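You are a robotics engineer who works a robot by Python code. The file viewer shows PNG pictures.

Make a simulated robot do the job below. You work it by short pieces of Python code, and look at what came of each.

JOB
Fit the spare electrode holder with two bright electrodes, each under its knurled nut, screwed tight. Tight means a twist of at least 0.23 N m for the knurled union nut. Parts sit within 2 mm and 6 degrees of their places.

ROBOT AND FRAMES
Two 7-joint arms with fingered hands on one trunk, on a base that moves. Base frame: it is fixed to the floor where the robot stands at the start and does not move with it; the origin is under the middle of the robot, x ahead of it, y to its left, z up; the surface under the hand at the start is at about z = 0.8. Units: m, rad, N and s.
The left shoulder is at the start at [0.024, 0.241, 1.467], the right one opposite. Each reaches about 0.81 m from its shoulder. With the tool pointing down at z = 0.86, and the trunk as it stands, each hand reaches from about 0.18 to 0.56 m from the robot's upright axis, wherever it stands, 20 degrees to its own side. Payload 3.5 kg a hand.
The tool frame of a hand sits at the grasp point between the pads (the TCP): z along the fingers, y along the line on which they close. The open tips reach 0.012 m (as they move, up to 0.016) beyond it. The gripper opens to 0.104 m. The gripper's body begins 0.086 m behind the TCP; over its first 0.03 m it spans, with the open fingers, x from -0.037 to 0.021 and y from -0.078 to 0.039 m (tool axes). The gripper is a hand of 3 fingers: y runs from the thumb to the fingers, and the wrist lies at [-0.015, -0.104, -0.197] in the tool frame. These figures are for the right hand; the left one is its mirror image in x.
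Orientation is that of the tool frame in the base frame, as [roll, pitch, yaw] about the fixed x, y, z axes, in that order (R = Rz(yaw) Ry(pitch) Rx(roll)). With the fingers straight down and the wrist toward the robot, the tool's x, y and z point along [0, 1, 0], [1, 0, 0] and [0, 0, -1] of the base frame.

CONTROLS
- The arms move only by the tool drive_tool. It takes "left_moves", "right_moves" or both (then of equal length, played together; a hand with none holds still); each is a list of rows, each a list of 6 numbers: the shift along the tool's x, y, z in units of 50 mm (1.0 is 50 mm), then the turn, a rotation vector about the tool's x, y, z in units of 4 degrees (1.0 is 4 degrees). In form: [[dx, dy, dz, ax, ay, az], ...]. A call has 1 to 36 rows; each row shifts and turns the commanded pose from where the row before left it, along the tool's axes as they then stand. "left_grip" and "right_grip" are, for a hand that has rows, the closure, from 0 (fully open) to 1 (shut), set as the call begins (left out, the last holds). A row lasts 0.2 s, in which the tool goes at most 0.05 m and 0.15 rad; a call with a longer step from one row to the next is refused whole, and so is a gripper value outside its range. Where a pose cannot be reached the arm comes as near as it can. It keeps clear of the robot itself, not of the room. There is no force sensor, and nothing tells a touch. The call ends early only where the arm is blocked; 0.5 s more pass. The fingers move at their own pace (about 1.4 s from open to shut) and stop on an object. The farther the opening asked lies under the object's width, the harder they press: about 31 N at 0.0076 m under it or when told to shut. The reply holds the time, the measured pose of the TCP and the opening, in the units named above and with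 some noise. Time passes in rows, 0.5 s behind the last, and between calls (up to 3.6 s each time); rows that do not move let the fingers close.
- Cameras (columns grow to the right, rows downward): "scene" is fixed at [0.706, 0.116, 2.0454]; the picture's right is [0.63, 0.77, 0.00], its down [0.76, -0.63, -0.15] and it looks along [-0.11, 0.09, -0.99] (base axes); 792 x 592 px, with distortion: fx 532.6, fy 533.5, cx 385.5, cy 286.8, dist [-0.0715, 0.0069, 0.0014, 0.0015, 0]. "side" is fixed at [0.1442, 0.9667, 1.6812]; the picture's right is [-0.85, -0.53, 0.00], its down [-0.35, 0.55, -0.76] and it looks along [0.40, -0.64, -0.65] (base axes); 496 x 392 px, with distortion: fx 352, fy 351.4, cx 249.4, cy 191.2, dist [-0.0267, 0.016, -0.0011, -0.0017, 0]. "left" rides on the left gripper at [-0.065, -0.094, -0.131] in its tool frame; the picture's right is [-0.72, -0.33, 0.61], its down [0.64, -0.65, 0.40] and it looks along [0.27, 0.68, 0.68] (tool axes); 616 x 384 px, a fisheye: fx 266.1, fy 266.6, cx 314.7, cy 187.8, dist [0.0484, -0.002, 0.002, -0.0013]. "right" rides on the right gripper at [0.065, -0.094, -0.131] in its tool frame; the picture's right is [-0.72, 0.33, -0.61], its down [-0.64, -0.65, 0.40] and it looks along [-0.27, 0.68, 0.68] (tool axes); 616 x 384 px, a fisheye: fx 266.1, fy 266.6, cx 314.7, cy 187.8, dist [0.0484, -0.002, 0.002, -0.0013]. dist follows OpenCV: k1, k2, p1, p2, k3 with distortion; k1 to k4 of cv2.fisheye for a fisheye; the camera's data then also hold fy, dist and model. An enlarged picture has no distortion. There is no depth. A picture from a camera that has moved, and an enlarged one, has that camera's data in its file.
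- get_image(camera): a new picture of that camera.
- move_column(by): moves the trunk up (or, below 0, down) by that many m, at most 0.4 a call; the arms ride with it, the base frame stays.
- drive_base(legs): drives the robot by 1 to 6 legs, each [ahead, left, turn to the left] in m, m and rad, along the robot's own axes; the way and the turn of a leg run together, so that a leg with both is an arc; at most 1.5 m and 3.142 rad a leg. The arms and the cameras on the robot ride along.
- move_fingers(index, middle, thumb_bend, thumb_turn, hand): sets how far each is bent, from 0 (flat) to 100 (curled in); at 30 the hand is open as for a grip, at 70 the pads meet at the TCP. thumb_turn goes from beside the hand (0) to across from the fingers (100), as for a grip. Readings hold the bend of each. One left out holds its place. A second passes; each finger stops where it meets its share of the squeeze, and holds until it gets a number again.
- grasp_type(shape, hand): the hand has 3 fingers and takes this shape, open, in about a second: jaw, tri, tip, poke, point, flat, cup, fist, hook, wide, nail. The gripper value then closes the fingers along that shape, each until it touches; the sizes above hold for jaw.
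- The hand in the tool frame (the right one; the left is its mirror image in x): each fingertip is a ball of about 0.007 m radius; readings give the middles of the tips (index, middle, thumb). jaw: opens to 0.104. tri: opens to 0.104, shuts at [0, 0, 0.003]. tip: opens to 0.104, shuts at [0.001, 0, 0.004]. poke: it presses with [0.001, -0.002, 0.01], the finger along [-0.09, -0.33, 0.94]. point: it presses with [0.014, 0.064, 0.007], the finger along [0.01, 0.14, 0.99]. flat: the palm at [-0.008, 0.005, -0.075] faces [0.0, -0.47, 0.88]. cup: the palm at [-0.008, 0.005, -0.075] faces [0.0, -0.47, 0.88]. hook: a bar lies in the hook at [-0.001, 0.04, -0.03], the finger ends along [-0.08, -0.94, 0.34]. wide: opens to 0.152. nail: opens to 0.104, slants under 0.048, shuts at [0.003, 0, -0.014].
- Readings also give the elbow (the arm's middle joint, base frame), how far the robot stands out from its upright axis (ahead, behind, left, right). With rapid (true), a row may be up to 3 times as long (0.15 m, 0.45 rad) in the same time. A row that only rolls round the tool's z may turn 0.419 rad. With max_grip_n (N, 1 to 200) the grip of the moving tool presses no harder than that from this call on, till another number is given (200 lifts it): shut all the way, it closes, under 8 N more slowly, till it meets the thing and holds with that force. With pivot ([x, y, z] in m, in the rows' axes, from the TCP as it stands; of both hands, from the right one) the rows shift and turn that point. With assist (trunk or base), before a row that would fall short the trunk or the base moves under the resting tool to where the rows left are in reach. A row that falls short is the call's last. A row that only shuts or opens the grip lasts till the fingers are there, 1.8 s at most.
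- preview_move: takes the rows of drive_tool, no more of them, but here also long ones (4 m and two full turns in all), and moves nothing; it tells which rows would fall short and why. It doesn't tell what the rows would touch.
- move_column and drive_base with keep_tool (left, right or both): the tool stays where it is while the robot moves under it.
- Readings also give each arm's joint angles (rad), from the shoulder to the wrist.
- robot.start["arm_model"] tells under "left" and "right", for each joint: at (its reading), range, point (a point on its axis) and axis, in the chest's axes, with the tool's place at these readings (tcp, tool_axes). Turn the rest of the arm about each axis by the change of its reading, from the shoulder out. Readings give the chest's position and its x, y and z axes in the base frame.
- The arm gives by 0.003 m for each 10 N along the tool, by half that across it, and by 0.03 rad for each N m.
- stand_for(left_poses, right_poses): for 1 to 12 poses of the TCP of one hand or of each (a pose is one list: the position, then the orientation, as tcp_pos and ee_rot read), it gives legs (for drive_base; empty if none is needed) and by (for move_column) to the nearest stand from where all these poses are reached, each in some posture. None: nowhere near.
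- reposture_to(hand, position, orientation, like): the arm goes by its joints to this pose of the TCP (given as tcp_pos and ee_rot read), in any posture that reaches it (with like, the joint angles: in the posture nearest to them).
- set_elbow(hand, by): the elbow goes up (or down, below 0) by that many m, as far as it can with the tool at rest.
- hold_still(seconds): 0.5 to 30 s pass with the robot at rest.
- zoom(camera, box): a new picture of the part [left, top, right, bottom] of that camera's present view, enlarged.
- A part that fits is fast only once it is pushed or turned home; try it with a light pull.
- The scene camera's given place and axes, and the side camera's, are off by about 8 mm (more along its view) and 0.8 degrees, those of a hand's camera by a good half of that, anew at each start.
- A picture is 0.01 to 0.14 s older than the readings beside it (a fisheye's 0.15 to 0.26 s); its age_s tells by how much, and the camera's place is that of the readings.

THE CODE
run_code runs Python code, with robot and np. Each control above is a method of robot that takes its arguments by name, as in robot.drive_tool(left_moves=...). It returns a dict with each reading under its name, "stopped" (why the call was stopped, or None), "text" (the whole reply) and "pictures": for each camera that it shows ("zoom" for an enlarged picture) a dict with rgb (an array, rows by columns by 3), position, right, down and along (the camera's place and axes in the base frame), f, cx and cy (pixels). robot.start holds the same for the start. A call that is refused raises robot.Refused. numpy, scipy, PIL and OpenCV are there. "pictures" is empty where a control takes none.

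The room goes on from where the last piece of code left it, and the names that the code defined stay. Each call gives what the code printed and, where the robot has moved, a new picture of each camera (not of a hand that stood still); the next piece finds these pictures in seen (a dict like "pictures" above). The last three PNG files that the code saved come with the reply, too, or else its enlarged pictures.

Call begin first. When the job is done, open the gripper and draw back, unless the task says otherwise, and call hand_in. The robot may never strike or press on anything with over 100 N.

Request:
begin()

```text
The code runs in /workdir/runs/start0.
time_s: 0.0
left_tcp_pos: [0.3567, 0.2009, 1.0562]
left_ee_rot: [-3.142, 0.0, 1.57]
left_width: 0.1037
left_shape: jaw
left_bend: [30.0, 30.0, 30.0, 97.0]
left_fingertips: [[-0.0056, 0.0591, 0.0025], [0.0105, 0.0588, 0.0037], [0.0, -0.0591, 0.0024]]
left_joint angles: [-0.113, 0.394, -0.354, 2.199, 0.017, -1.353, 0.52]
left_elbow: [0.0164, 0.3477, 1.1816]
right_tcp_pos: [0.5435, -0.1632, 1.0847]
right_ee_rot: [3.141, 0.0, 1.57]
right_width: 0.1036
right_shape: jaw
right_bend: [30.0, 30.0, 30.0, 97.0]
right_fingertips: [[0.0058, 0.0579, 0.0027], [-0.0118, 0.0591, 0.0042], [0.0004, -0.0587, 0.0021]]
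right_joint angles: [0.778, 0.496, -0.984, 1.529, -2.74, 1.201, -2.272]
right_elbow: [0.2267, -0.3633, 1.2781]
trunk travel left (down, up): [-0.562, 0.192]
robot x, y, heading: [0.0002, -0.0033, -0.002]
stands out: [0.619, 0.24, 0.415, 0.44]
chest position: [0.0022, -0.0014, 1.4687]
chest axes: [[0.9999, 0.0, -0.01], [0.0, 1.0, 0.0], [0.01, 0.0, 0.9999]]
at 0 s; pictures: scene, right, left, side
```

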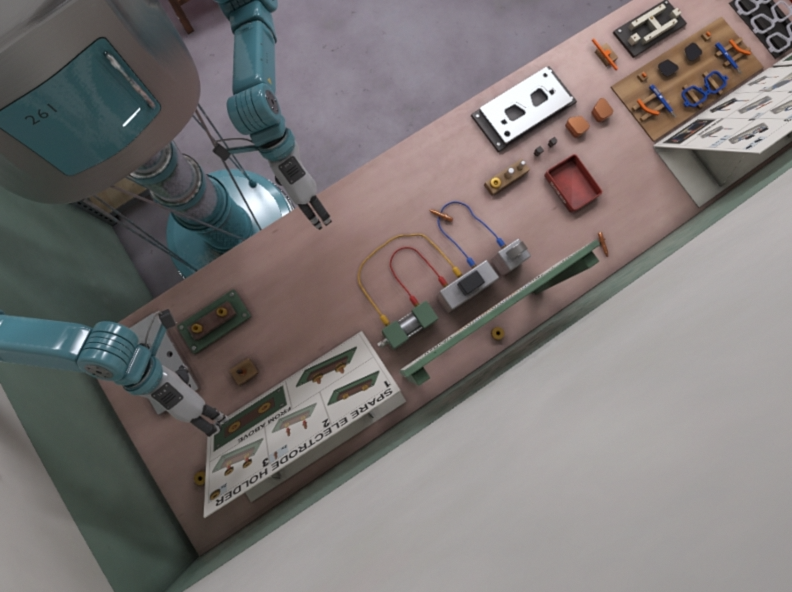

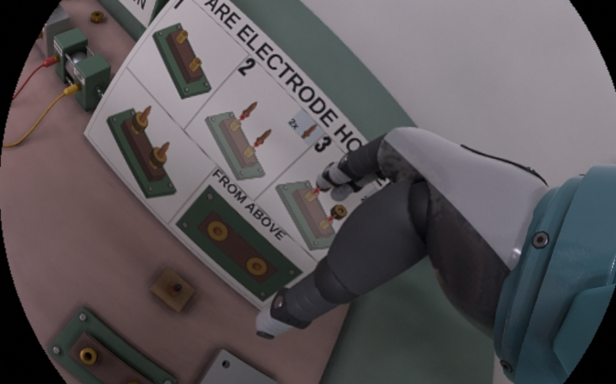

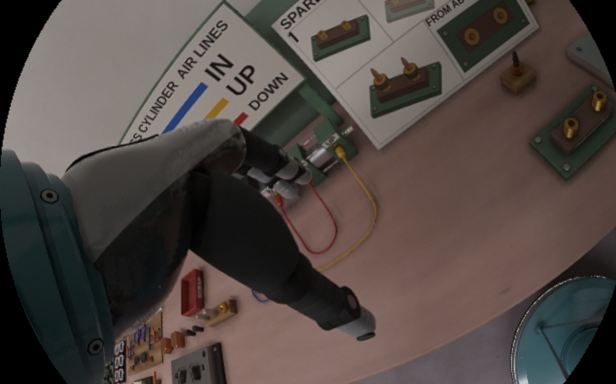

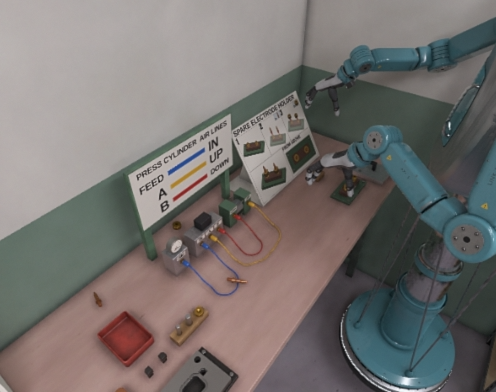

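```python
from PIL import Image
import cv2, json
def save(p,name):
    Image.fromarray(p['rgb']).save(name)
print(robot.start.keys())
print(robot.start['arm_model'])
for k,p in robot.start['pictures'].items():
    print(k,{a:(b if a!='rgb' else b.shape) for a,b in p.items()})
r=robot.zoom(camera='scene',box=[180,310,420,530]); print(r['text'])
print({a:(b if a!='rgb' else b.shape) for a,b in r['pictures']['zoom'].items()})
r=robot.zoom(camera='scene',box=[140,270,290,410])
r=robot.zoom(camera='right',box=[80,0,400,320])
```

```text
dict_keys(['stopped', 'text', 'time_s', 'left_tcp_pos', 'left_ee_rot', 'left_width', 'left_shape', 'left_bend', 'left_fingertips', 'left_joint angles', 'left_elbow', 'right_tcp_pos', 'right_ee_rot', 'right_width', 'right_shape', 'right_bend', 'right_fingertips', 'right_joint angles', 'right_elbow', 'trunk travel left (down, up)', 'robot x, y, heading', 'stands out', 'chest position', 'chest axes', 'pictures', 'arm_model'])
{'left': {'at': [-0.11397, 0.39532, -0.355, 2.19824, 0.0178, -1.35211, 0.52081], 'range': [[-1.15192, 2.96706], [-0.40143, 2.56563], [-2.56563, 2.56563], [0.03491, 2.51327], [-2.86234, 2.86234], [-2.00713, 2.00713], [-3.00197, 3.00197]], 'point': [[0.02, 0.1735, 0.0], [0.02, 0.2405, 0.0], [0.0105, 0.2754, -0.083], [0.0147, 0.3474, -0.2834], [0.0993, 0.3077, -0.2781], [0.2514, 0.2158, -0.2129], [0.2849, 0.2158, -0.2565]], 'axis': [[0.0, -1.0, 0.0], [0.9935, 0.0, -0.1137], [0.1049, -0.3851, 0.9169], [-0.3863, -0.8654, -0.3192], [-0.8034, 0.4857, -0.3444], [-0.3944, -0.8674, -0.3034], [-0.6098, 0.0, 0.7926]], 'slides': [False, False, False, False, False, False, False], 'tcp': [0.3578, 0.2007, -0.4091], 'tool_axes': [[0.0, 1.0, 0.0], [1.0, 0.0, 0.01], [0.01, 0.0, -1.0]]}, 'right': {'at': [0.77911, 0.49567, -0.98489, 1.52856, -2.74052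, 1.20009, -2.27259], 'range': [[-1.15192, 2.96706], [-0.40143, 2.56563], [-2.56563, 2.56563], [0.03491, 2.51327], [-2.86234, 2.86234], [-2.00713, 2.00713], [-3.00197, 3.00197]], 'point': [[0.02, -0.1735, 0.0], [0.02, -0.2405, 0.0], [0.0759, -0.2836, -0.0566], [0.2257, -0.3629, -0.1857], [0.3048, -0.314, -0.1967], [0.4368, -0.1792, -0.1815], [0.4704, -0.1791, -0.2251]], 'axis': [[0.0, -1.0, 0.0], [-0.7115, 0.0, -0.7027], [0.6181, -0.4756, -0.6259], [0.408, -0.4865, 0.7726], [0.6974, 0.7121, 0.0801], [-0.6056, 0.6455, -0.4654], [0.6098, 0.0007, -0.7925]], 'slides': [False, False, False, False, False, False, False], 'tcp': [0.5432, -0.1639, -0.3777], 'tool_axes': [[-0.0006, 1.0, 0.0005], [0.9999, 0.0006, 0.0101], [0.0101, 0.0005, -0.9999]]}}
scene {'position': array([0.706 , 0.116 , 2.0454]), 'right': array([0.6344, 0.773 , 0.    ]), 'down': array([ 0.7647, -0.6277, -0.1459]), 'along': array([-0.1128,  0.0925, -0.9893]), 'f': 532.6, 'cx': 385.5, 'cy': 286.8, 'fy': 533.5, 'dist': array([-0.0715,  0.0069,  0.0014,  0.0015,  0.    ]), 'model': 'radial', 'age_s': 0.054, 'rgb': (592, 792, 3)}
right {'position': array([ 0.4493, -0.0986,  1.2159]), 'right': array([ 0.3262, -0.7201,  0.6124]), 'down': array([-0.6527, -0.6402, -0.4051]), 'along': array([ 0.6838, -0.2676, -0.6789]), 'f': 266.1, 'cx': 314.7, 'cy': 187.8, 'fy': 266.6, 'dist': array([ 0.0484, -0.002 ,  0.002 , -0.0013]), 'model': 'fisheye', 'age_s': 0.188, 'rgb': (384, 616, 3)}
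left {'position': array([0.261 , 0.1363, 1.1855]), 'right': array([-0.3266, -0.7193, -0.6132]), 'down': array([-0.6534,  0.6406, -0.4034]), 'along': array([ 0.6829,  0.2689, -0.6791]), 'f': 266.1, 'cx': 314.7, 'cy': 187.8, 'fy': 266.6, 'dist': array([ 0.0484, -0.002 ,  0.002 , -0.0013]), 'model': 'fisheye', 'age_s': 0.183, 'rgb': (384, 616, 3)}
side {'position': array([0.1442, 0.9667, 1.6812]), 'right': array([-0.8466, -0.5322,  0.    ]), 'down': array([-0.3473,  0.5524, -0.7578]), 'along': array([ 0.4033, -0.6416, -0.6525]), 'f': 352.0, 'cx': 249.4, 'cy': 191.2, 'fy': 351.4, 'dist': array([-0.0267,  0.016 , -0.0011, -0.0017,  0.    ]), 'model': 'radial', 'age_s': 0.115, 'rgb': (392, 496, 3)}
2.60 times; it has an f, cx and cy of its own
{'position': array([0.706 , 0.116 , 2.0454]), 'right': array([0.6344, 0.773 , 0.    ]), 'down': array([ 0.7647, -0.6277, -0.1459]), 'along': array([-0.1128,  0.0925, -0.9893]), 'f': 1386.6, 'cx': 625.6, 'cy': -60.5, 'age_s': 0.054, 'rgb': (588, 792, 3)}
at 0 s; pictures: 002_zoom.png, 003_zoom.png, 004_zoom.png
```

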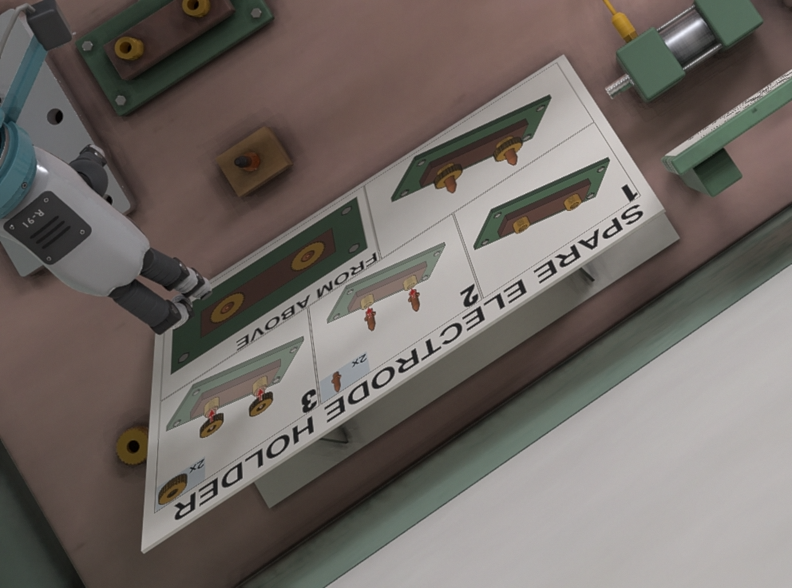

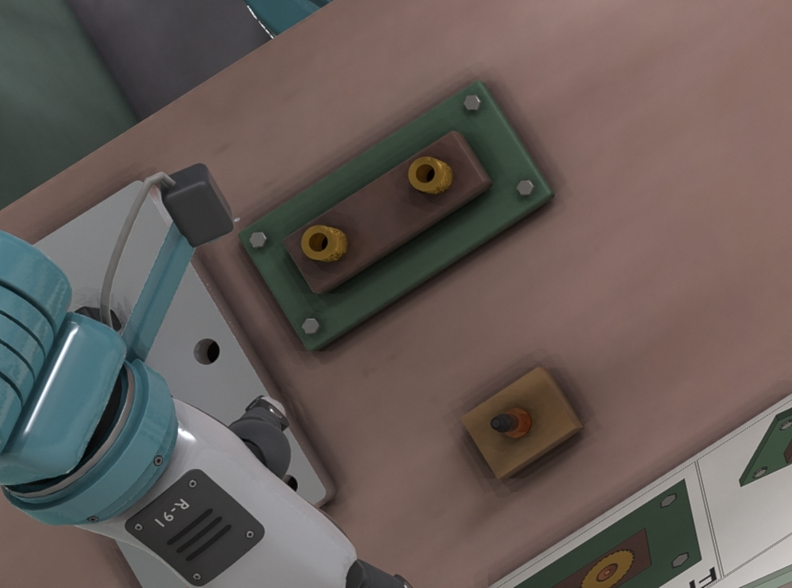

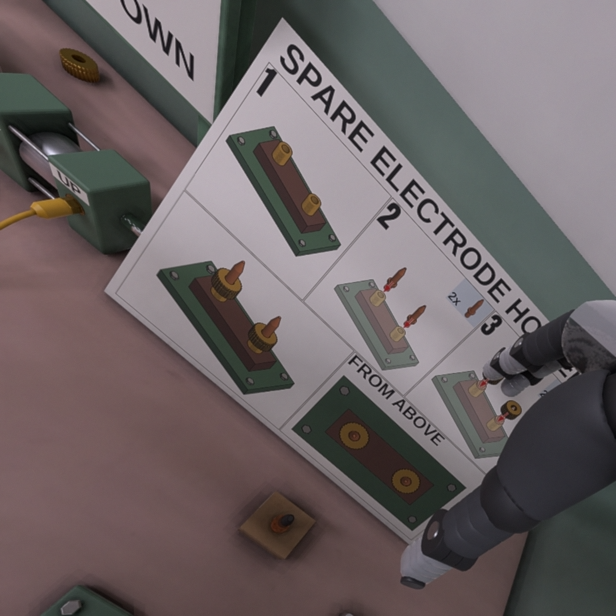

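```python
r=robot.zoom(camera='scene',box=[410,170,500,250]); z1=r['pictures']['zoom']
r=robot.zoom(camera='scene',box=[550,205,650,285]); z2=r['pictures']['zoom']
r=robot.zoom(camera='scene',box=[450,290,550,370]); z3=r['pictures']['zoom']
```

```text
at 0 s; pictures: 005_zoom.png, 006_zoom.png, 007_zoom.png
```

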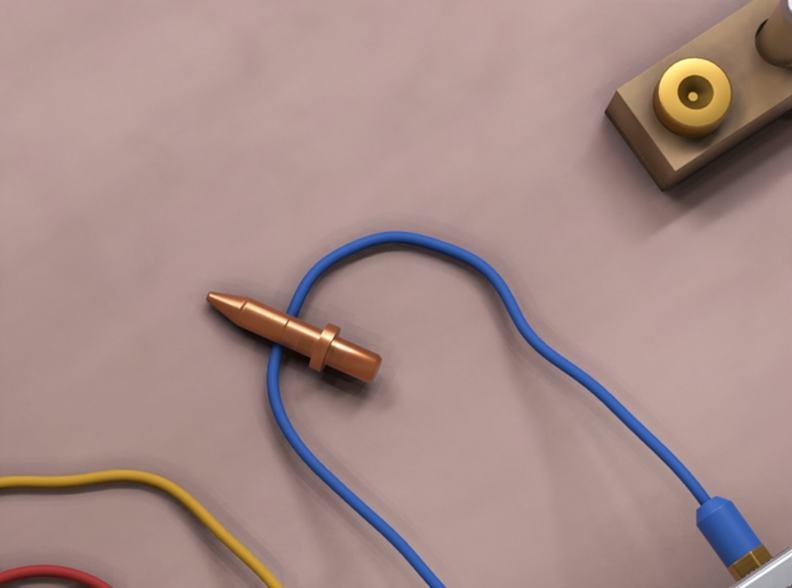

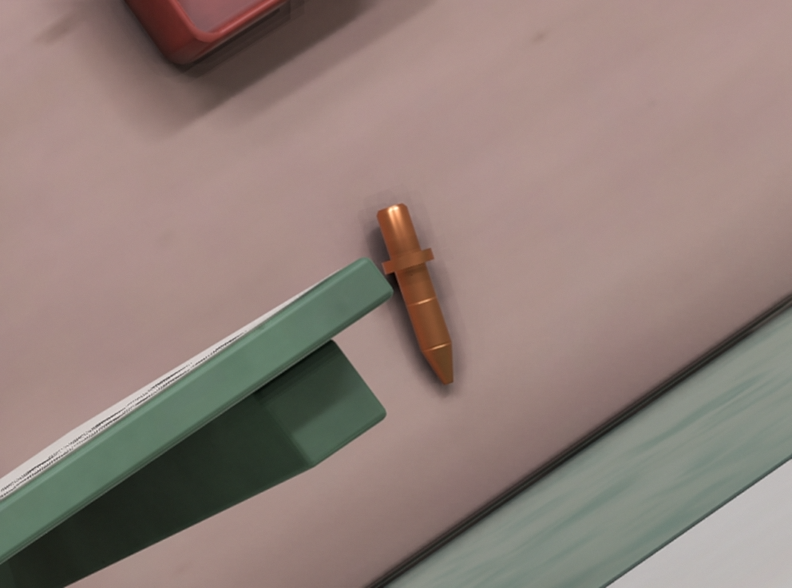

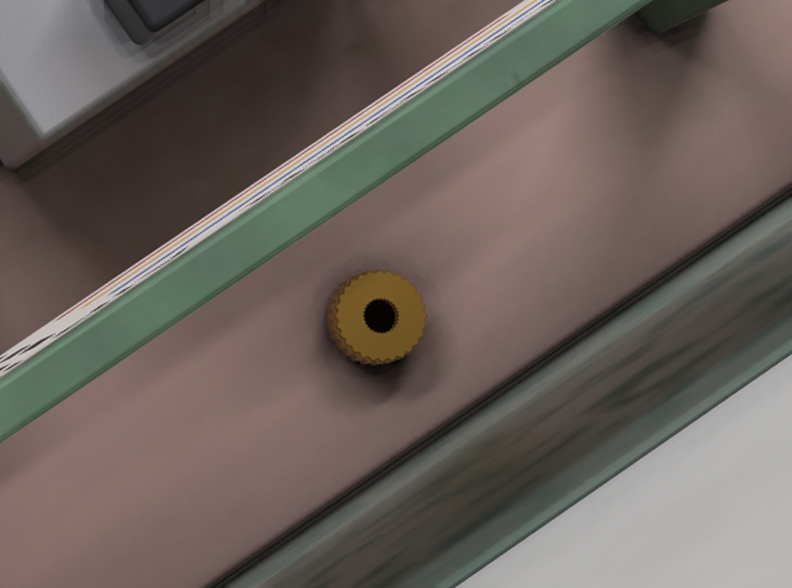

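```python
r=robot.zoom(camera='scene',box=[460,100,640,240]); z4=r['pictures']['zoom']
r=robot.zoom(camera='scene',box=[570,0,792,170]); z5=r['pictures']['zoom']
r=robot.zoom(camera='side',box=[220,80,340,210]); z6=r['pictures']['zoom']
```

```text
at 0 s; pictures: 008_zoom.png, 009_zoom.png, 010_zoom.png
```

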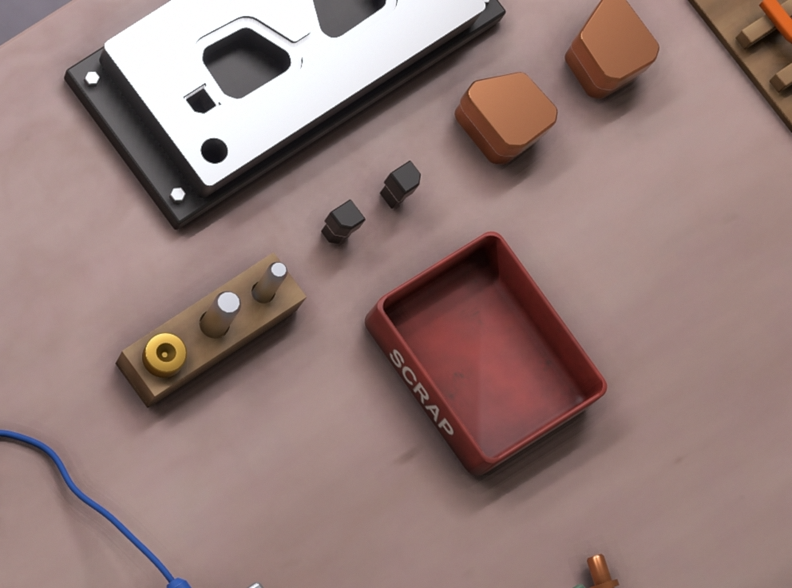

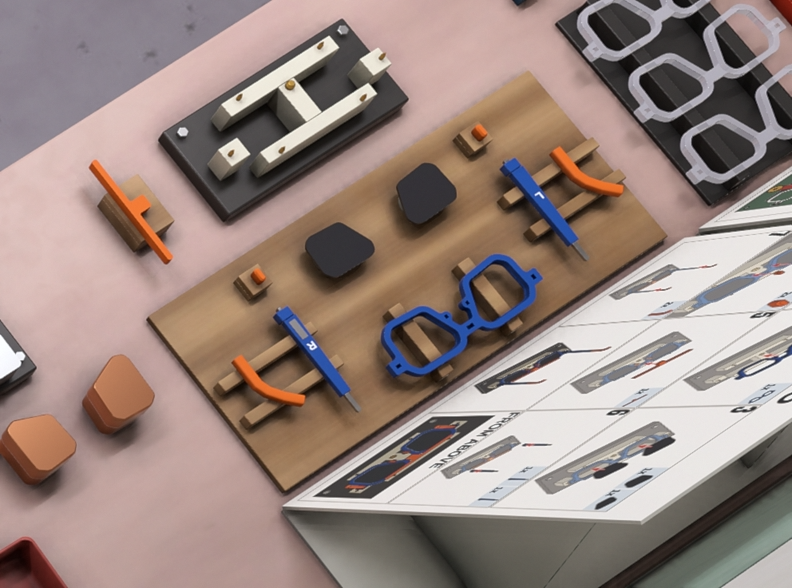

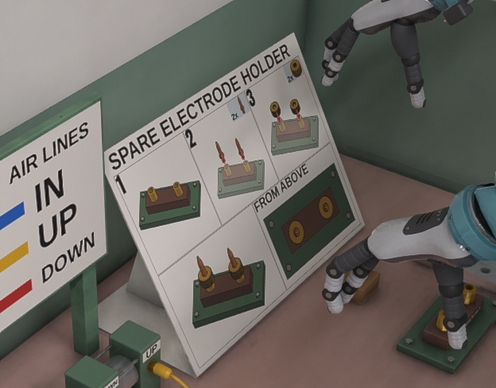

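```python
from scipy.spatial.transform import Rotation as Rot
def ray(p,u,v):
    x=(u-p['cx'])/p['f']; y=(v-p['cy'])/p.get('fy',p['f'])
    m=p.get('model')
    if m=='radial':
        K=np.array([[p['f'],0,p['cx']],[0,p['fy'],p['cy']],[0,0,1]])
        x,y=cv2.undistortPoints(np.array([[[u,v]]],float),K,np.array(p['dist']))[0,0]
    elif m=='fisheye':
        td=np.hypot(x,y); k=p['dist']; t=td
        for _ in range(30):
            t=td/(1+k[0]*t**2+k[1]*t**4+k[2]*t**6+k[3]*t**8)
        d=np.array(p['along'])*np.cos(t)+(np.array(p['right'])*x+np.array(p['down'])*y)*(np.sin(t)/max(td,1e-9))
        return np.array(p['position']),d/np.linalg.norm(d)
    d=np.array(p['along'])+x*np.array(p['right'])+y*np.array(p['down'])
    return np.array(p['position']),d/np.linalg.norm(d)
def onz(p,u,v,z):
    o,d=ray(p,u,v); return o+d*(z-o[2])/d[2]
def proj(p,P):
    q=np.array(P)-p['position']; X=q@p['right'];Y=q@p['down'];Z=q@p['along']
    m=p.get('model')
    if m=='fisheye':
        r=np.hypot(X,Y); t=np.arctan2(r,Z); k=p['dist']; td=t*(1+k[0]*t**2+k[1]*t**4+k[2]*t**6+k[3]*t**8)
        return np.array([p['cx']+p['f']*td*X/r,p['cy']+p['fy']*td*Y/r])
    x=X/Z;y=Y/Z
    if m=='radial':
        k1,k2,p1,p2,k3=p['dist']; r2=x*x+y*y; s=1+k1*r2+k2*r2*r2+k3*r2**3
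        x,y=x*s+2*p1*x*y+p2*(r2+2*x*x), y*s+p1*(r2+2*y*y)+2*p2*x*y
    return np.array([p['cx']+p['f']*x,p['cy']+p.get('fy',p['f'])*y])
def tri(obs):
    A=np.zeros((3,3));b=np.zeros(3);rs=[]
    for p,u,v in obs:
        o,d=ray(p,u,v); M=np.eye(3)-np.outer(d,d); A+=M;b+=M@o; rs.append((o,M))
    X=np.linalg.solve(A,b)
    return X,[round(float(np.linalg.norm(M@(X-o))),4) for o,M in rs]
np.set_printoptions(precision=4,suppress=True)
S=robot.start['pictures']
sc=S['scene']; sd=S['side']
print('e1 tip',onz(z1,208,297,0.81),'e1 butt',onz(z1,378,368,0.81), 'collar',onz(z1,324,347,0.81))
print('e2 tip',onz(z2,447,382,0.81),'e2 butt',onz(z2,392,205,0.81))
print('nut1',onz(z3,380,316,0.82))
print('nut2',onz(sc,200,479,0.82))
print('sock',onz(sc,197,329,0.85),onz(sc,222,313,0.85))
print('burnt',onz(sc,241,371,0.85))
print(tri([(sc,441,215),(sd,236,280)]))
print(tri([(sc,603,243),(sd,98,298)]))
print(tri([(sc,497,333),(sd,177,225)]))
print('sign top L',tri([(sc,598,242),(sd,126,173)]))
print('sign top R',tri([(sc,403,371),(sd,230,115)]))
print('board top L',tri([(sc,406,403),(sd,231,131)]))
print('board top R',tri([(sc,204,517),(sd,296,91)]))
print('board bot L',tri([(sc,362,331),(sd,263,206)]))
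print('table edge',onz(sc,120,305,0.8),onz(sc,600,18,0.8),'far',onz(sc,198,555,0.8),onz(sc,700,207,0.8),onz(sc,100,390,0.8))
```

```text
e1 tip [0.4885 0.4309 0.81  ] e1 butt [0.5424 0.4585 0.81  ] collar [0.5257 0.4494 0.81  ]
e2 tip [0.8456 0.6878 0.81  ] e2 butt [0.7903 0.7144 0.81  ]
nut1 [0.814  0.3626 0.82  ]
nut2 [ 0.6381 -0.3683  0.82  ]
sock [ 0.373  -0.1636  0.85  ] [ 0.3804 -0.0972  0.85  ]
burnt [ 0.5114 -0.1421  0.85  ]
(array([0.5125, 0.4531, 0.7822]), [0.002, 0.002])
(array([0.818 , 0.7183, 0.7798]), [0.0019, 0.0019])
(array([0.8176, 0.3706, 0.78  ]), [0.0026, 0.0026])
sign top L (array([0.7782, 0.5401, 1.14  ]), [0.0, 0.0])
sign top R (array([0.7356, 0.1353, 1.1283]), [0.0041, 0.0041])
board top L (array([0.7768, 0.0969, 1.0366]), [0.0082, 0.0082])
board top R (array([ 0.7128, -0.3133,  1.042 ]), [0.0048, 0.0048])
board bot L (array([0.6103, 0.1253, 0.7813]), [0.0024, 0.0024])
table edge [ 0.1934 -0.2879  0.8   ] [0.3684 1.1246 0.8   ] far [ 0.7668 -0.4825  0.8   ] [0.9036 0.9624 0.8   ] [ 0.3262 -0.443   0.8   ]
at 0 s; pictures: none, as the robot has not moved
```

```python
r=robot.zoom(camera='side',box=[120,170,270,300]); z7=r['pictures']['zoom']
r=robot.zoom(camera='scene',box=[130,400,290,580]); z8=r['pictures']['zoom']
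r=robot.zoom(camera='scene',box=[370,200,640,420]); z9=r['pictures']['zoom']
```

```text
at 0 s; pictures: 011_zoom.png, 012_zoom.png, 013_zoom.png
```

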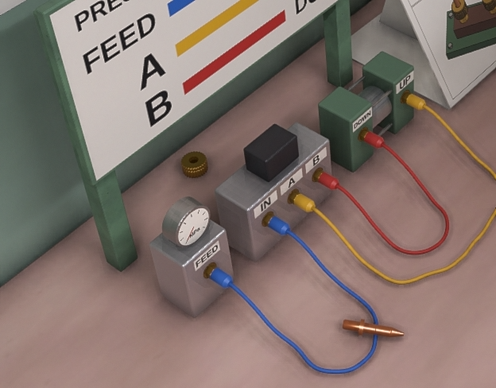

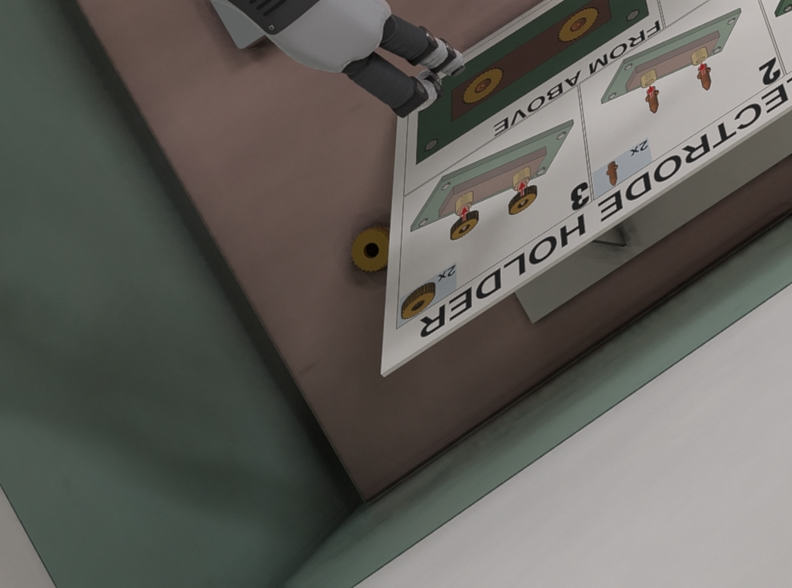

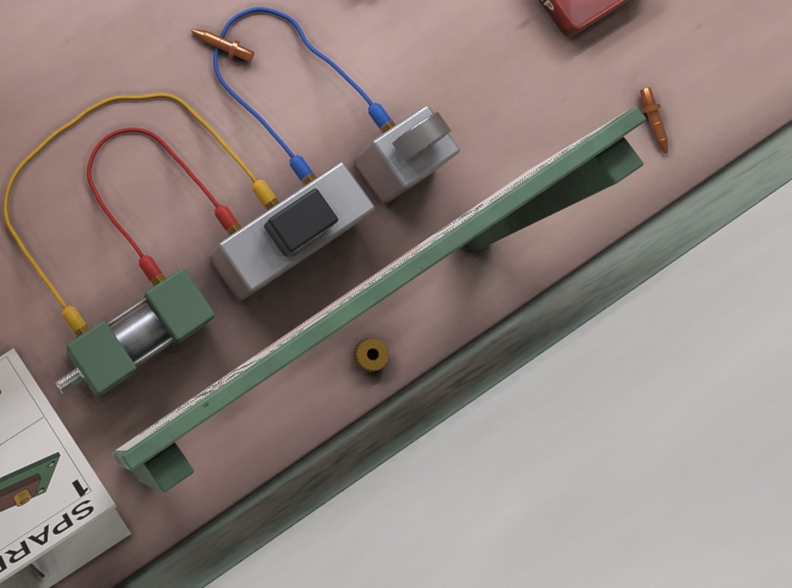

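```python
import time
L=[]
for i in range(6):
    r=robot.hold_still(seconds=0.5)
    print(r['left_tcp_pos'],r['left_ee_rot'],r['right_tcp_pos'],r['right_ee_rot'],r['robot x, y, heading'])
print(r['text'])
for i in range(3):
    g=robot.get_image(camera='left'); p=g['pictures']['left']; print(p['position'],p['along'],p['right'])
print(g.keys())
```

```text
[0.3567, 0.2008, 1.0563] [-3.142, 0.0, 1.57] [0.5435, -0.1632, 1.0847] [3.141, 0.0, 1.57] [0.0002, -0.0033, -0.002]
[0.3567, 0.2008, 1.0562] [-3.142, 0.0, 1.57] [0.5435, -0.1632, 1.0847] [3.141, 0.0, 1.57] [0.0002, -0.0033, -0.002]
[0.3567, 0.2009, 1.0562] [-3.142, 0.0, 1.57] [0.5435, -0.1632, 1.0847] [3.141, 0.0, 1.57] [0.0002, -0.0033, -0.002]
[0.3567, 0.2009, 1.0562] [-3.142, 0.0, 1.57] [0.5435, -0.1632, 1.0847] [3.141, 0.0, 1.57] [0.0002, -0.0033, -0.002]
[0.3567, 0.2009, 1.0562] [-3.142, 0.0, 1.57] [0.5435, -0.1632, 1.0847] [3.141, 0.0, 1.57] [0.0002, -0.0033, -0.002]
[0.3567, 0.2008, 1.0562] [-3.142, 0.0, 1.57] [0.5435, -0.1632, 1.0847] [3.141, 0.0, 1.57] [0.0002, -0.0033, -0.002]
time_s: 3.1
left_tcp_pos: [0.3567, 0.2008, 1.0562]
left_ee_rot: [-3.142, 0.0, 1.57]
left_width: 0.1037
left_shape: jaw
left_bend: [30.0, 30.0, 30.0, 97.0]
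left_fingertips: [[-0.0056, 0.0591, 0.0025], [0.0105, 0.0588, 0.0037], [0.0, -0.0591, 0.0024]]
left_joint angles: [-0.113, 0.394, -0.354, 2.199, 0.017, -1.353, 0.52]
left_elbow: [0.0164, 0.3477, 1.1816]
right_tcp_pos: [0.5435, -0.1632, 1.0847]
right_ee_rot: [3.141, 0.0, 1.57]
right_width: 0.1036
right_shape: jaw
right_bend: [30.0, 30.0, 30.0, 97.0]
right_fingertips: [[0.0058, 0.0579, 0.0027], [-0.0118, 0.0591, 0.0042], [0.0004, -0.0587, 0.0021]]
right_joint angles: [0.778, 0.496, -0.984, 1.529, -2.74, 1.201, -2.272]
right_elbow: [0.2267, -0.3633, 1.2781]
trunk travel left (down, up): [-0.562, 0.192]
robot x, y, heading: [0.0002, -0.0033, -0.002]
stands out: [0.619, 0.24, 0.415, 0.44]
chest position: [0.0022, -0.0014, 1.4687]
chest axes: [[0.9999, 0.0, -0.01], [0.0, 1.0, 0.0], [0.01, 0.0, 0.9999]]
[0.261  0.1363 1.1855] [ 0.6829  0.2688 -0.6791] [-0.3266 -0.7193 -0.6132]
[0.261  0.1363 1.1855] [ 0.6829  0.2688 -0.6791] [-0.3266 -0.7193 -0.6132]
[0.261  0.1363 1.1855] [ 0.6829  0.2688 -0.6791] [-0.3266 -0.7193 -0.6132]
dict_keys(['stopped', 'text', 'taken', 'pictures'])
at 3 s; pictures: scene, side
```

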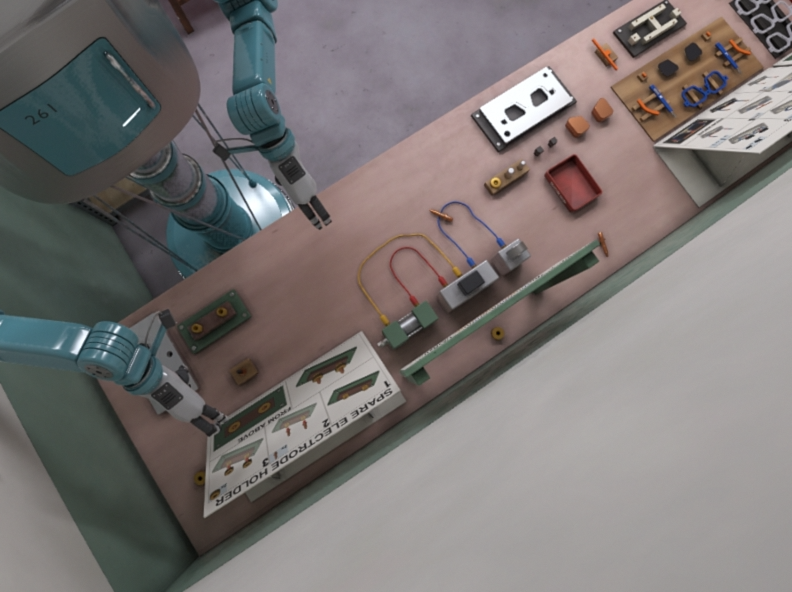

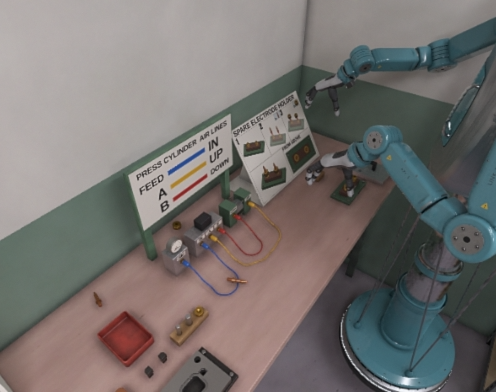

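```python
st=dict(r)
def upd(r):
    for k,v in r.items():
        if k not in('pictures',): st[k]=v
    if r.get('stopped'): print('STOPPED:',r['stopped'])
    return r
def pose(h):
    return np.array(st[h+'_tcp_pos']),Rot.from_euler('xyz',st[h+'_ee_rot']).as_matrix()
def RV(v): return Rot.from_rotvec(v).as_matrix()
def Rz(d): return RV([0,0,np.radians(d)])
def Ry(d): return RV([0,np.radians(d),0])
def Rx(d): return RV([np.radians(d),0,0])
DOWN=np.array([[0,1,0],[1,0,0],[0,0,-1.]]).T
def eul(R): return list(map(float,Rot.from_matrix(R).as_euler('xyz')))
def mkrows(p0,R0,p1,R1,step=0.03,ang=0.1,nmin=1):
    rv=Rot.from_matrix(R0.T@R1).as_rotvec()
    n=int(max(nmin,np.ceil(np.linalg.norm(p1-p0)/step),np.ceil(np.linalg.norm(rv)/ang)))
    rows=[];R=R0.copy()
    for i in range(n):
        d=R.T@((p1-p0)/n)
        rows.append([float(a) for a in list(d/0.05)+list(rv/n/np.radians(4))])
        R=R@RV(rv/n)
    return rows
def pathrows(h,wps,step=0.03,ang=0.1,start=None):
    p,R=start if start is not None else pose(h); rows=[]
    for q,Q in wps:
        q=np.array(q,float); Q=R if Q is None else Q
        rows+=mkrows(p,R,q,Q,step,ang); p,R=q,Q
    return rows
def prev(h,wps,start=None):
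    rows=pathrows(h,wps,0.05,0.15,start)
    if len(rows)>36: rows=pathrows(h,wps,0.1,0.3,start)
    r=robot.preview_move(**{h+'_moves':rows}); print(r['text']); return r
def show(h):
    p,R=pose(h); print(h,'p',p,'z',R[:,2],'y',R[:,1],'w',st[h+'_width'],'q',st[h+'_joint angles'],'elb',st[h+'_elbow'])
def go(h,wps,step=0.03,ang=0.1,grip=None,quiet=False,**kw):
    rows=pathrows(h,wps,step,ang)
    for i in range(0,len(rows),36):
        a={h+'_moves':rows[i:i+36]}
        if grip is not None: a[h+'_grip']=grip
        a.update(kw)
        r=upd(robot.drive_tool(**a))
        if r.get('stopped'): print(r['text']); break
    p,R=pose(h); q,Q=wps[-1]
    e=np.array(q)-p
    if not quiet:
        show(h); print('  err mm',e*1000,'deg',np.degrees(Rot.from_matrix(Q@R.T).as_rotvec()) if Q is not None else None)
    return r
print('corner',tri([(sc,165,592),(sd,303,65)]))
for z in (0.0,):
    print('wall floor',onz(sc,112,222,0),onz(sc,130,290,0))
r=robot.zoom(camera='side',box=[280,20,496,260]); z10=r['pictures']['zoom']
r=robot.zoom(camera='scene',box=[0,130,320,420]); z11=r['pictures']['zoom']
```

```text
corner (array([ 0.7566, -0.4251,  1.1044]), [0.0098, 0.0098])
wall floor [-0.4347 -0.3802  0.    ] [-0.1587 -0.4812  0.    ]
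at 3 s; pictures: 024_zoom.png, 025_zoom.png
```

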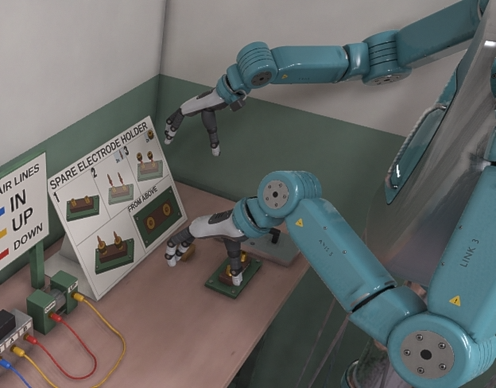

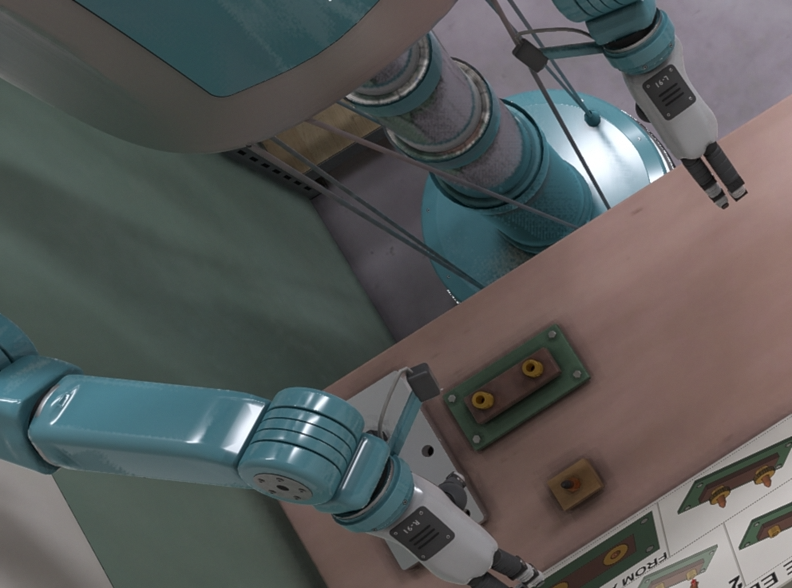

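```python
r=upd(robot.drive_base(legs=[[-0.03,0.2,0]])); print(r['text'])
```

```text
time_s: 4.5
left_tcp_pos: [0.3269, 0.4063, 1.0549]
left_ee_rot: [-3.141, 0.004, 1.572]
left_width: 0.1037
left_shape: jaw
left_bend: [30.0, 30.0, 30.0, 97.0]
left_fingertips: [[-0.0056, 0.0591, 0.0025], [0.0105, 0.0588, 0.0037], [0.0, -0.0591, 0.0024]]
left_joint angles: [-0.115, 0.396, -0.354, 2.199, 0.019, -1.351, 0.52]
left_elbow: [-0.015, 0.5489, 1.1852]
right_tcp_pos: [0.5141, 0.042, 1.0846]
right_ee_rot: [-3.141, 0.005, 1.574]
right_width: 0.1036
right_shape: jaw
right_bend: [30.0, 30.0, 30.0, 97.0]
right_fingertips: [[0.0058, 0.0579, 0.0027], [-0.0118, 0.0591, 0.0042], [0.0004, -0.0587, 0.0021]]
right_joint angles: [0.78, 0.496, -0.986, 1.529, -2.742, 1.201, -2.272]
right_elbow: [0.2006, -0.1595, 1.2779]
trunk travel left (down, up): [-0.562, 0.192]
robot x, y, heading: [-0.0279, 0.2015, 0.005]
stands out: [0.619, 0.24, 0.418, 0.437]
chest position: [-0.0256, 0.2067, 1.4686]
chest axes: [[1.0, 0.0016, -0.0098], [-0.0016, 1.0, -0.0027], [0.0098, 0.0027, 0.9999]]
at 5 s; pictures: scene, right, left, side
```

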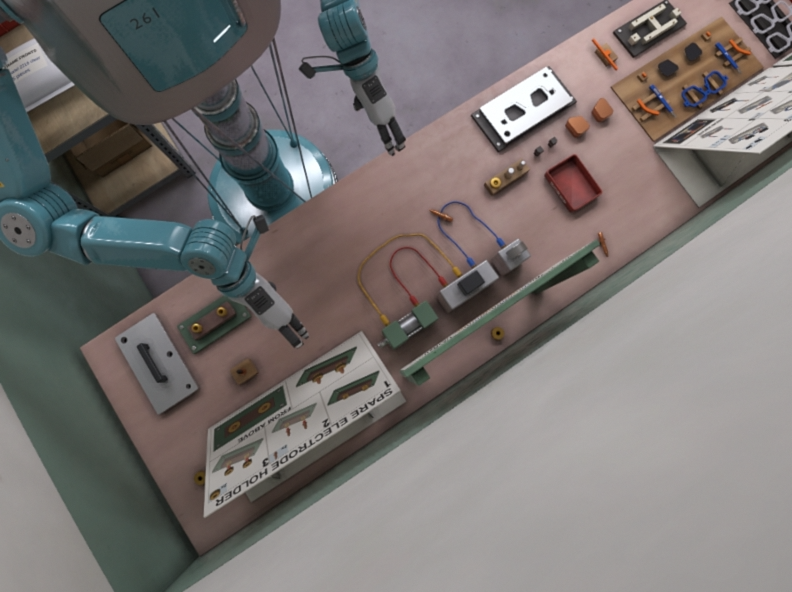

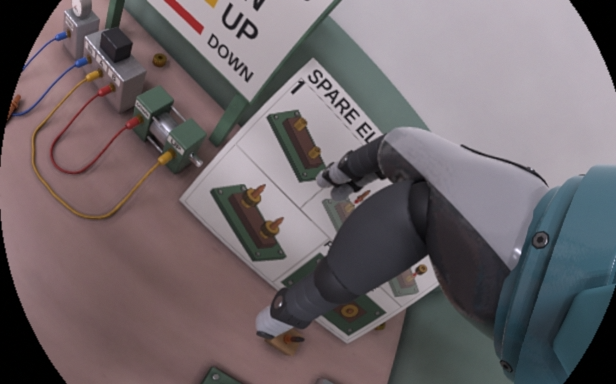

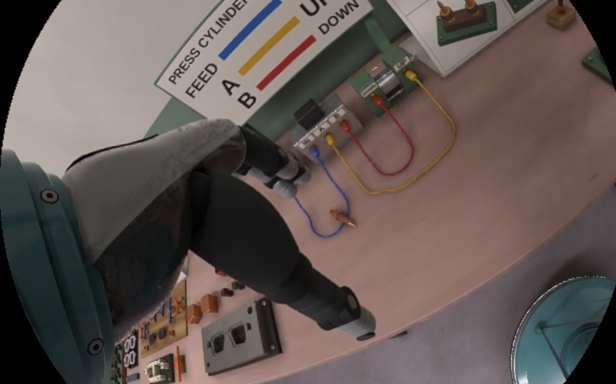

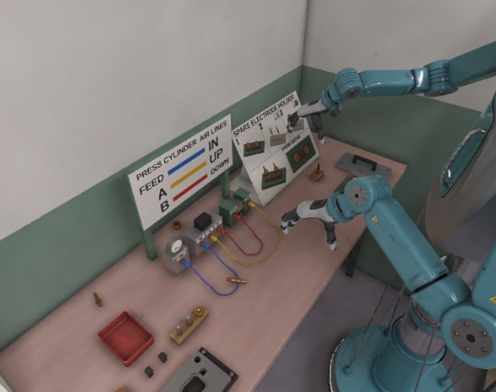

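```python
import pickle,os
SZ={'scene':(792,592),'side':(496,392),'left':(616,384),'right':(616,384)}
def img(cam):
    p=robot.get_image(camera=cam)['pictures'][cam]; return tag(p,cam)
def tag(p,cam):
    p=dict(p); p['cam']=cam
    if cam in('left','right'): p['tcp']=pose(cam)
    return p
def zoomat(cam,P,w,base=None,h=None):
    base=base or img(cam); u,v=proj(base,P); W,H=SZ[cam]; h=h or w
    if not(0<u<W and 0<v<H): return None
    l=int(np.clip(u-w/2,0,W-w)); t=int(np.clip(v-h/2,0,H-h))
    return tag(robot.zoom(camera=cam,box=[l,t,l+w,t+h])['pictures']['zoom'],cam)
def zoombox(cam,box):
    return tag(robot.zoom(camera=cam,box=box)['pictures']['zoom'],cam)
def sheet(ps,name,cols=3,w=520):
    ims=[]
    for p in ps:
        a=p['rgb'] if isinstance(p,dict) else p
        s=w/max(a.shape[:2]); a=cv2.resize(a,None,fx=s,fy=s,interpolation=cv2.INTER_AREA if s<1 else cv2.INTER_CUBIC)
        b=np.zeros((w,w,3),np.uint8); b[:min(w,a.shape[0]),:min(w,a.shape[1])]=a[:w,:w]; ims.append(b)
    while len(ims)%cols: ims.append(np.zeros((w,w,3),np.uint8))
    Image.fromarray(np.vstack([np.hstack(ims[i:i+cols]) for i in range(0,len(ims),cols)])).save(name)
BC=np.array([0.665,-0.09,0.91]); HC=np.array([0.365,-0.13,0.81])
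views=[]
def survey(cam,pts):
    b=img(cam); out=[]
    for P,w,kind in pts:
        z=zoomat(cam,P,w,b)
        if z is not None: z['kind']=kind; views.append(z); out.append(z)
    return b,out
b,o=survey('right',[(BC+[0,0.1,0],200,'board')])
print({k:v for k,v in o[0].items() if k!='rgb'},o[0]['rgb'].shape)
for P,R in [([0.36,-0.15,1.05],DOWN),([0.36,-0.10,1.0],Rz(-40)@DOWN),([0.40,-0.1,1.05],Rz(35)@DOWN),([0.42,-0.15,1.0],Ry(-30)@DOWN)]:
    prev('right',[(P,R)])
```

```text
{'position': array([0.4196, 0.1077, 1.2163]), 'right': array([ 0.3273, -0.7173,  0.6151]), 'down': array([-0.6513, -0.6428, -0.4032]), 'along': array([ 0.6847, -0.2686, -0.6776]), 'f': 731.5, 'cx': 393.7, 'cy': 250.0, 'age_s': 0.193, 'cam': 'right', 'tcp': (array([0.5141, 0.042 , 1.0846]), array([[-0.0032,  1.    , -0.0006],
       [ 1.    ,  0.0032, -0.005 ],
       [-0.005 , -0.0006, -1.    ]])), 'kind': 'board'} (616, 616, 3)
every row is in reach
right fingertips at the last pose, as now bent (base frame): [[0.417, -0.146, 1.046], [0.418, -0.163, 1.045], [0.3, -0.152, 1.047]]
every row is in reach
right fingertips at the last pose, as now bent (base frame): [[0.408, -0.135, 0.996], [0.398, -0.148, 0.995], [0.314, -0.064, 0.997]]
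every row is in reach
right fingertips at the last pose, as now bent (base frame): [[0.444, -0.064, 1.047], [0.454, -0.078, 1.045], [0.351, -0.136, 1.047]]
right hand would fall short: row 2, 3, 4, 5 (row 2: joint 5 at its end (1 is at the shoulder); short by 0.03 m and 0.07 rad; another posture of the arm reaches the last pose; with assist the robot looks for a place from which the rows are in reach)
right fingertips at the last pose, as now bent (base frame): [[0.471, -0.146, 1.026], [0.473, -0.163, 1.025], [0.369, -0.152, 0.968]]
at 5 s; pictures: scene, side, 029_zoom.png
```

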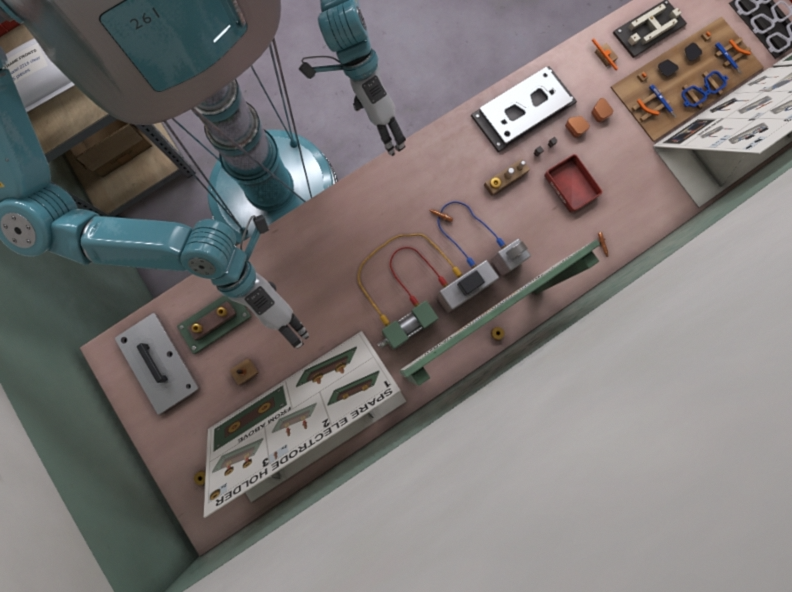

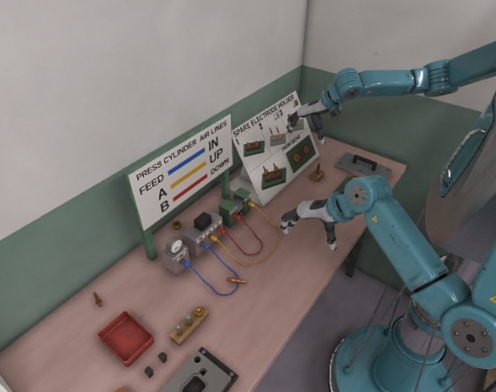

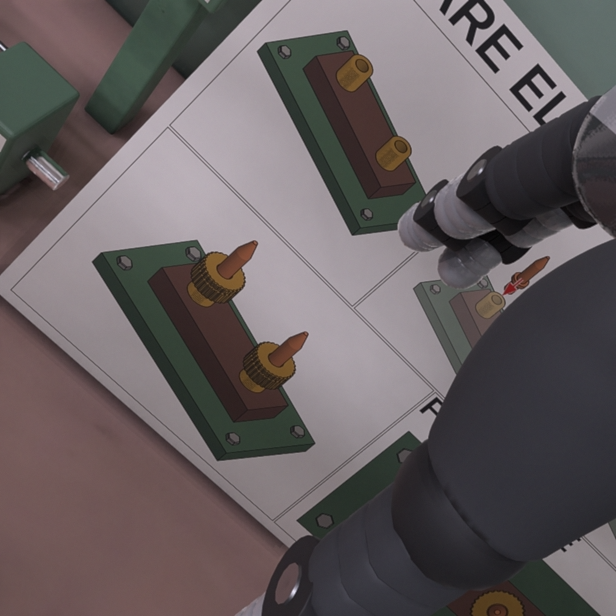

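```python
PTS=[(BC+[0,0.1,0],170,'board'),(BC+[-0.02,-0.1,0],170,'board'),(HC,150,'holder')]
outs=[]
for P,R in [([0.36,-0.15,1.05],DOWN),([0.36,-0.10,1.0],Rz(-40)@DOWN),([0.40,-0.1,1.05],Rz(35)@DOWN)]:
    go('right',[(P,R)])
    b,o=survey('right',PTS); outs+= [b]+o
sheet(outs,'a.png',cols=4,w=400)
```

```text
right p [ 0.3606 -0.1534  1.0502] z [ 0.0036  0.002  -1.    ] y [1.     0.0032 0.0036] w 0.1036 q [0.314, 1.253, -0.906, 1.99, -2.719, 0.775, -2.084] elb [0.047, -0.3179, 1.3627]
  err mm [-0.6  3.4 -0.2] deg [-0.1149  0.2057 -0.1834]
right p [ 0.3593 -0.137   1.0334] z [-0.0047  0.0092 -0.9999] y [ 0.9759 -0.218  -0.0066] w 0.1036 q [0.12, 1.04, -0.66, 1.991, -2.859, 1.031, -1.998] elb [0.0354, -0.2863, 1.305]
  err mm [  0.7  37.  -33.4] deg [ -0.5838  -0.1369 -27.4079]
right p [ 0.3991 -0.1002  1.0493] z [-0.0005 -0.0003 -1.    ] y [ 0.8172  0.5763 -0.0006] w 0.1036 q [0.99, 1.155, -1.576, 1.737, -2.009, 0.438, -3.019] elb [0.1208, -0.301, 1.3882]
  err mm [0.9 0.2 0.7] deg [ 0.0195 -0.0278 -0.1913]
at 10 s; pictures: scene, right, side, a.png
```

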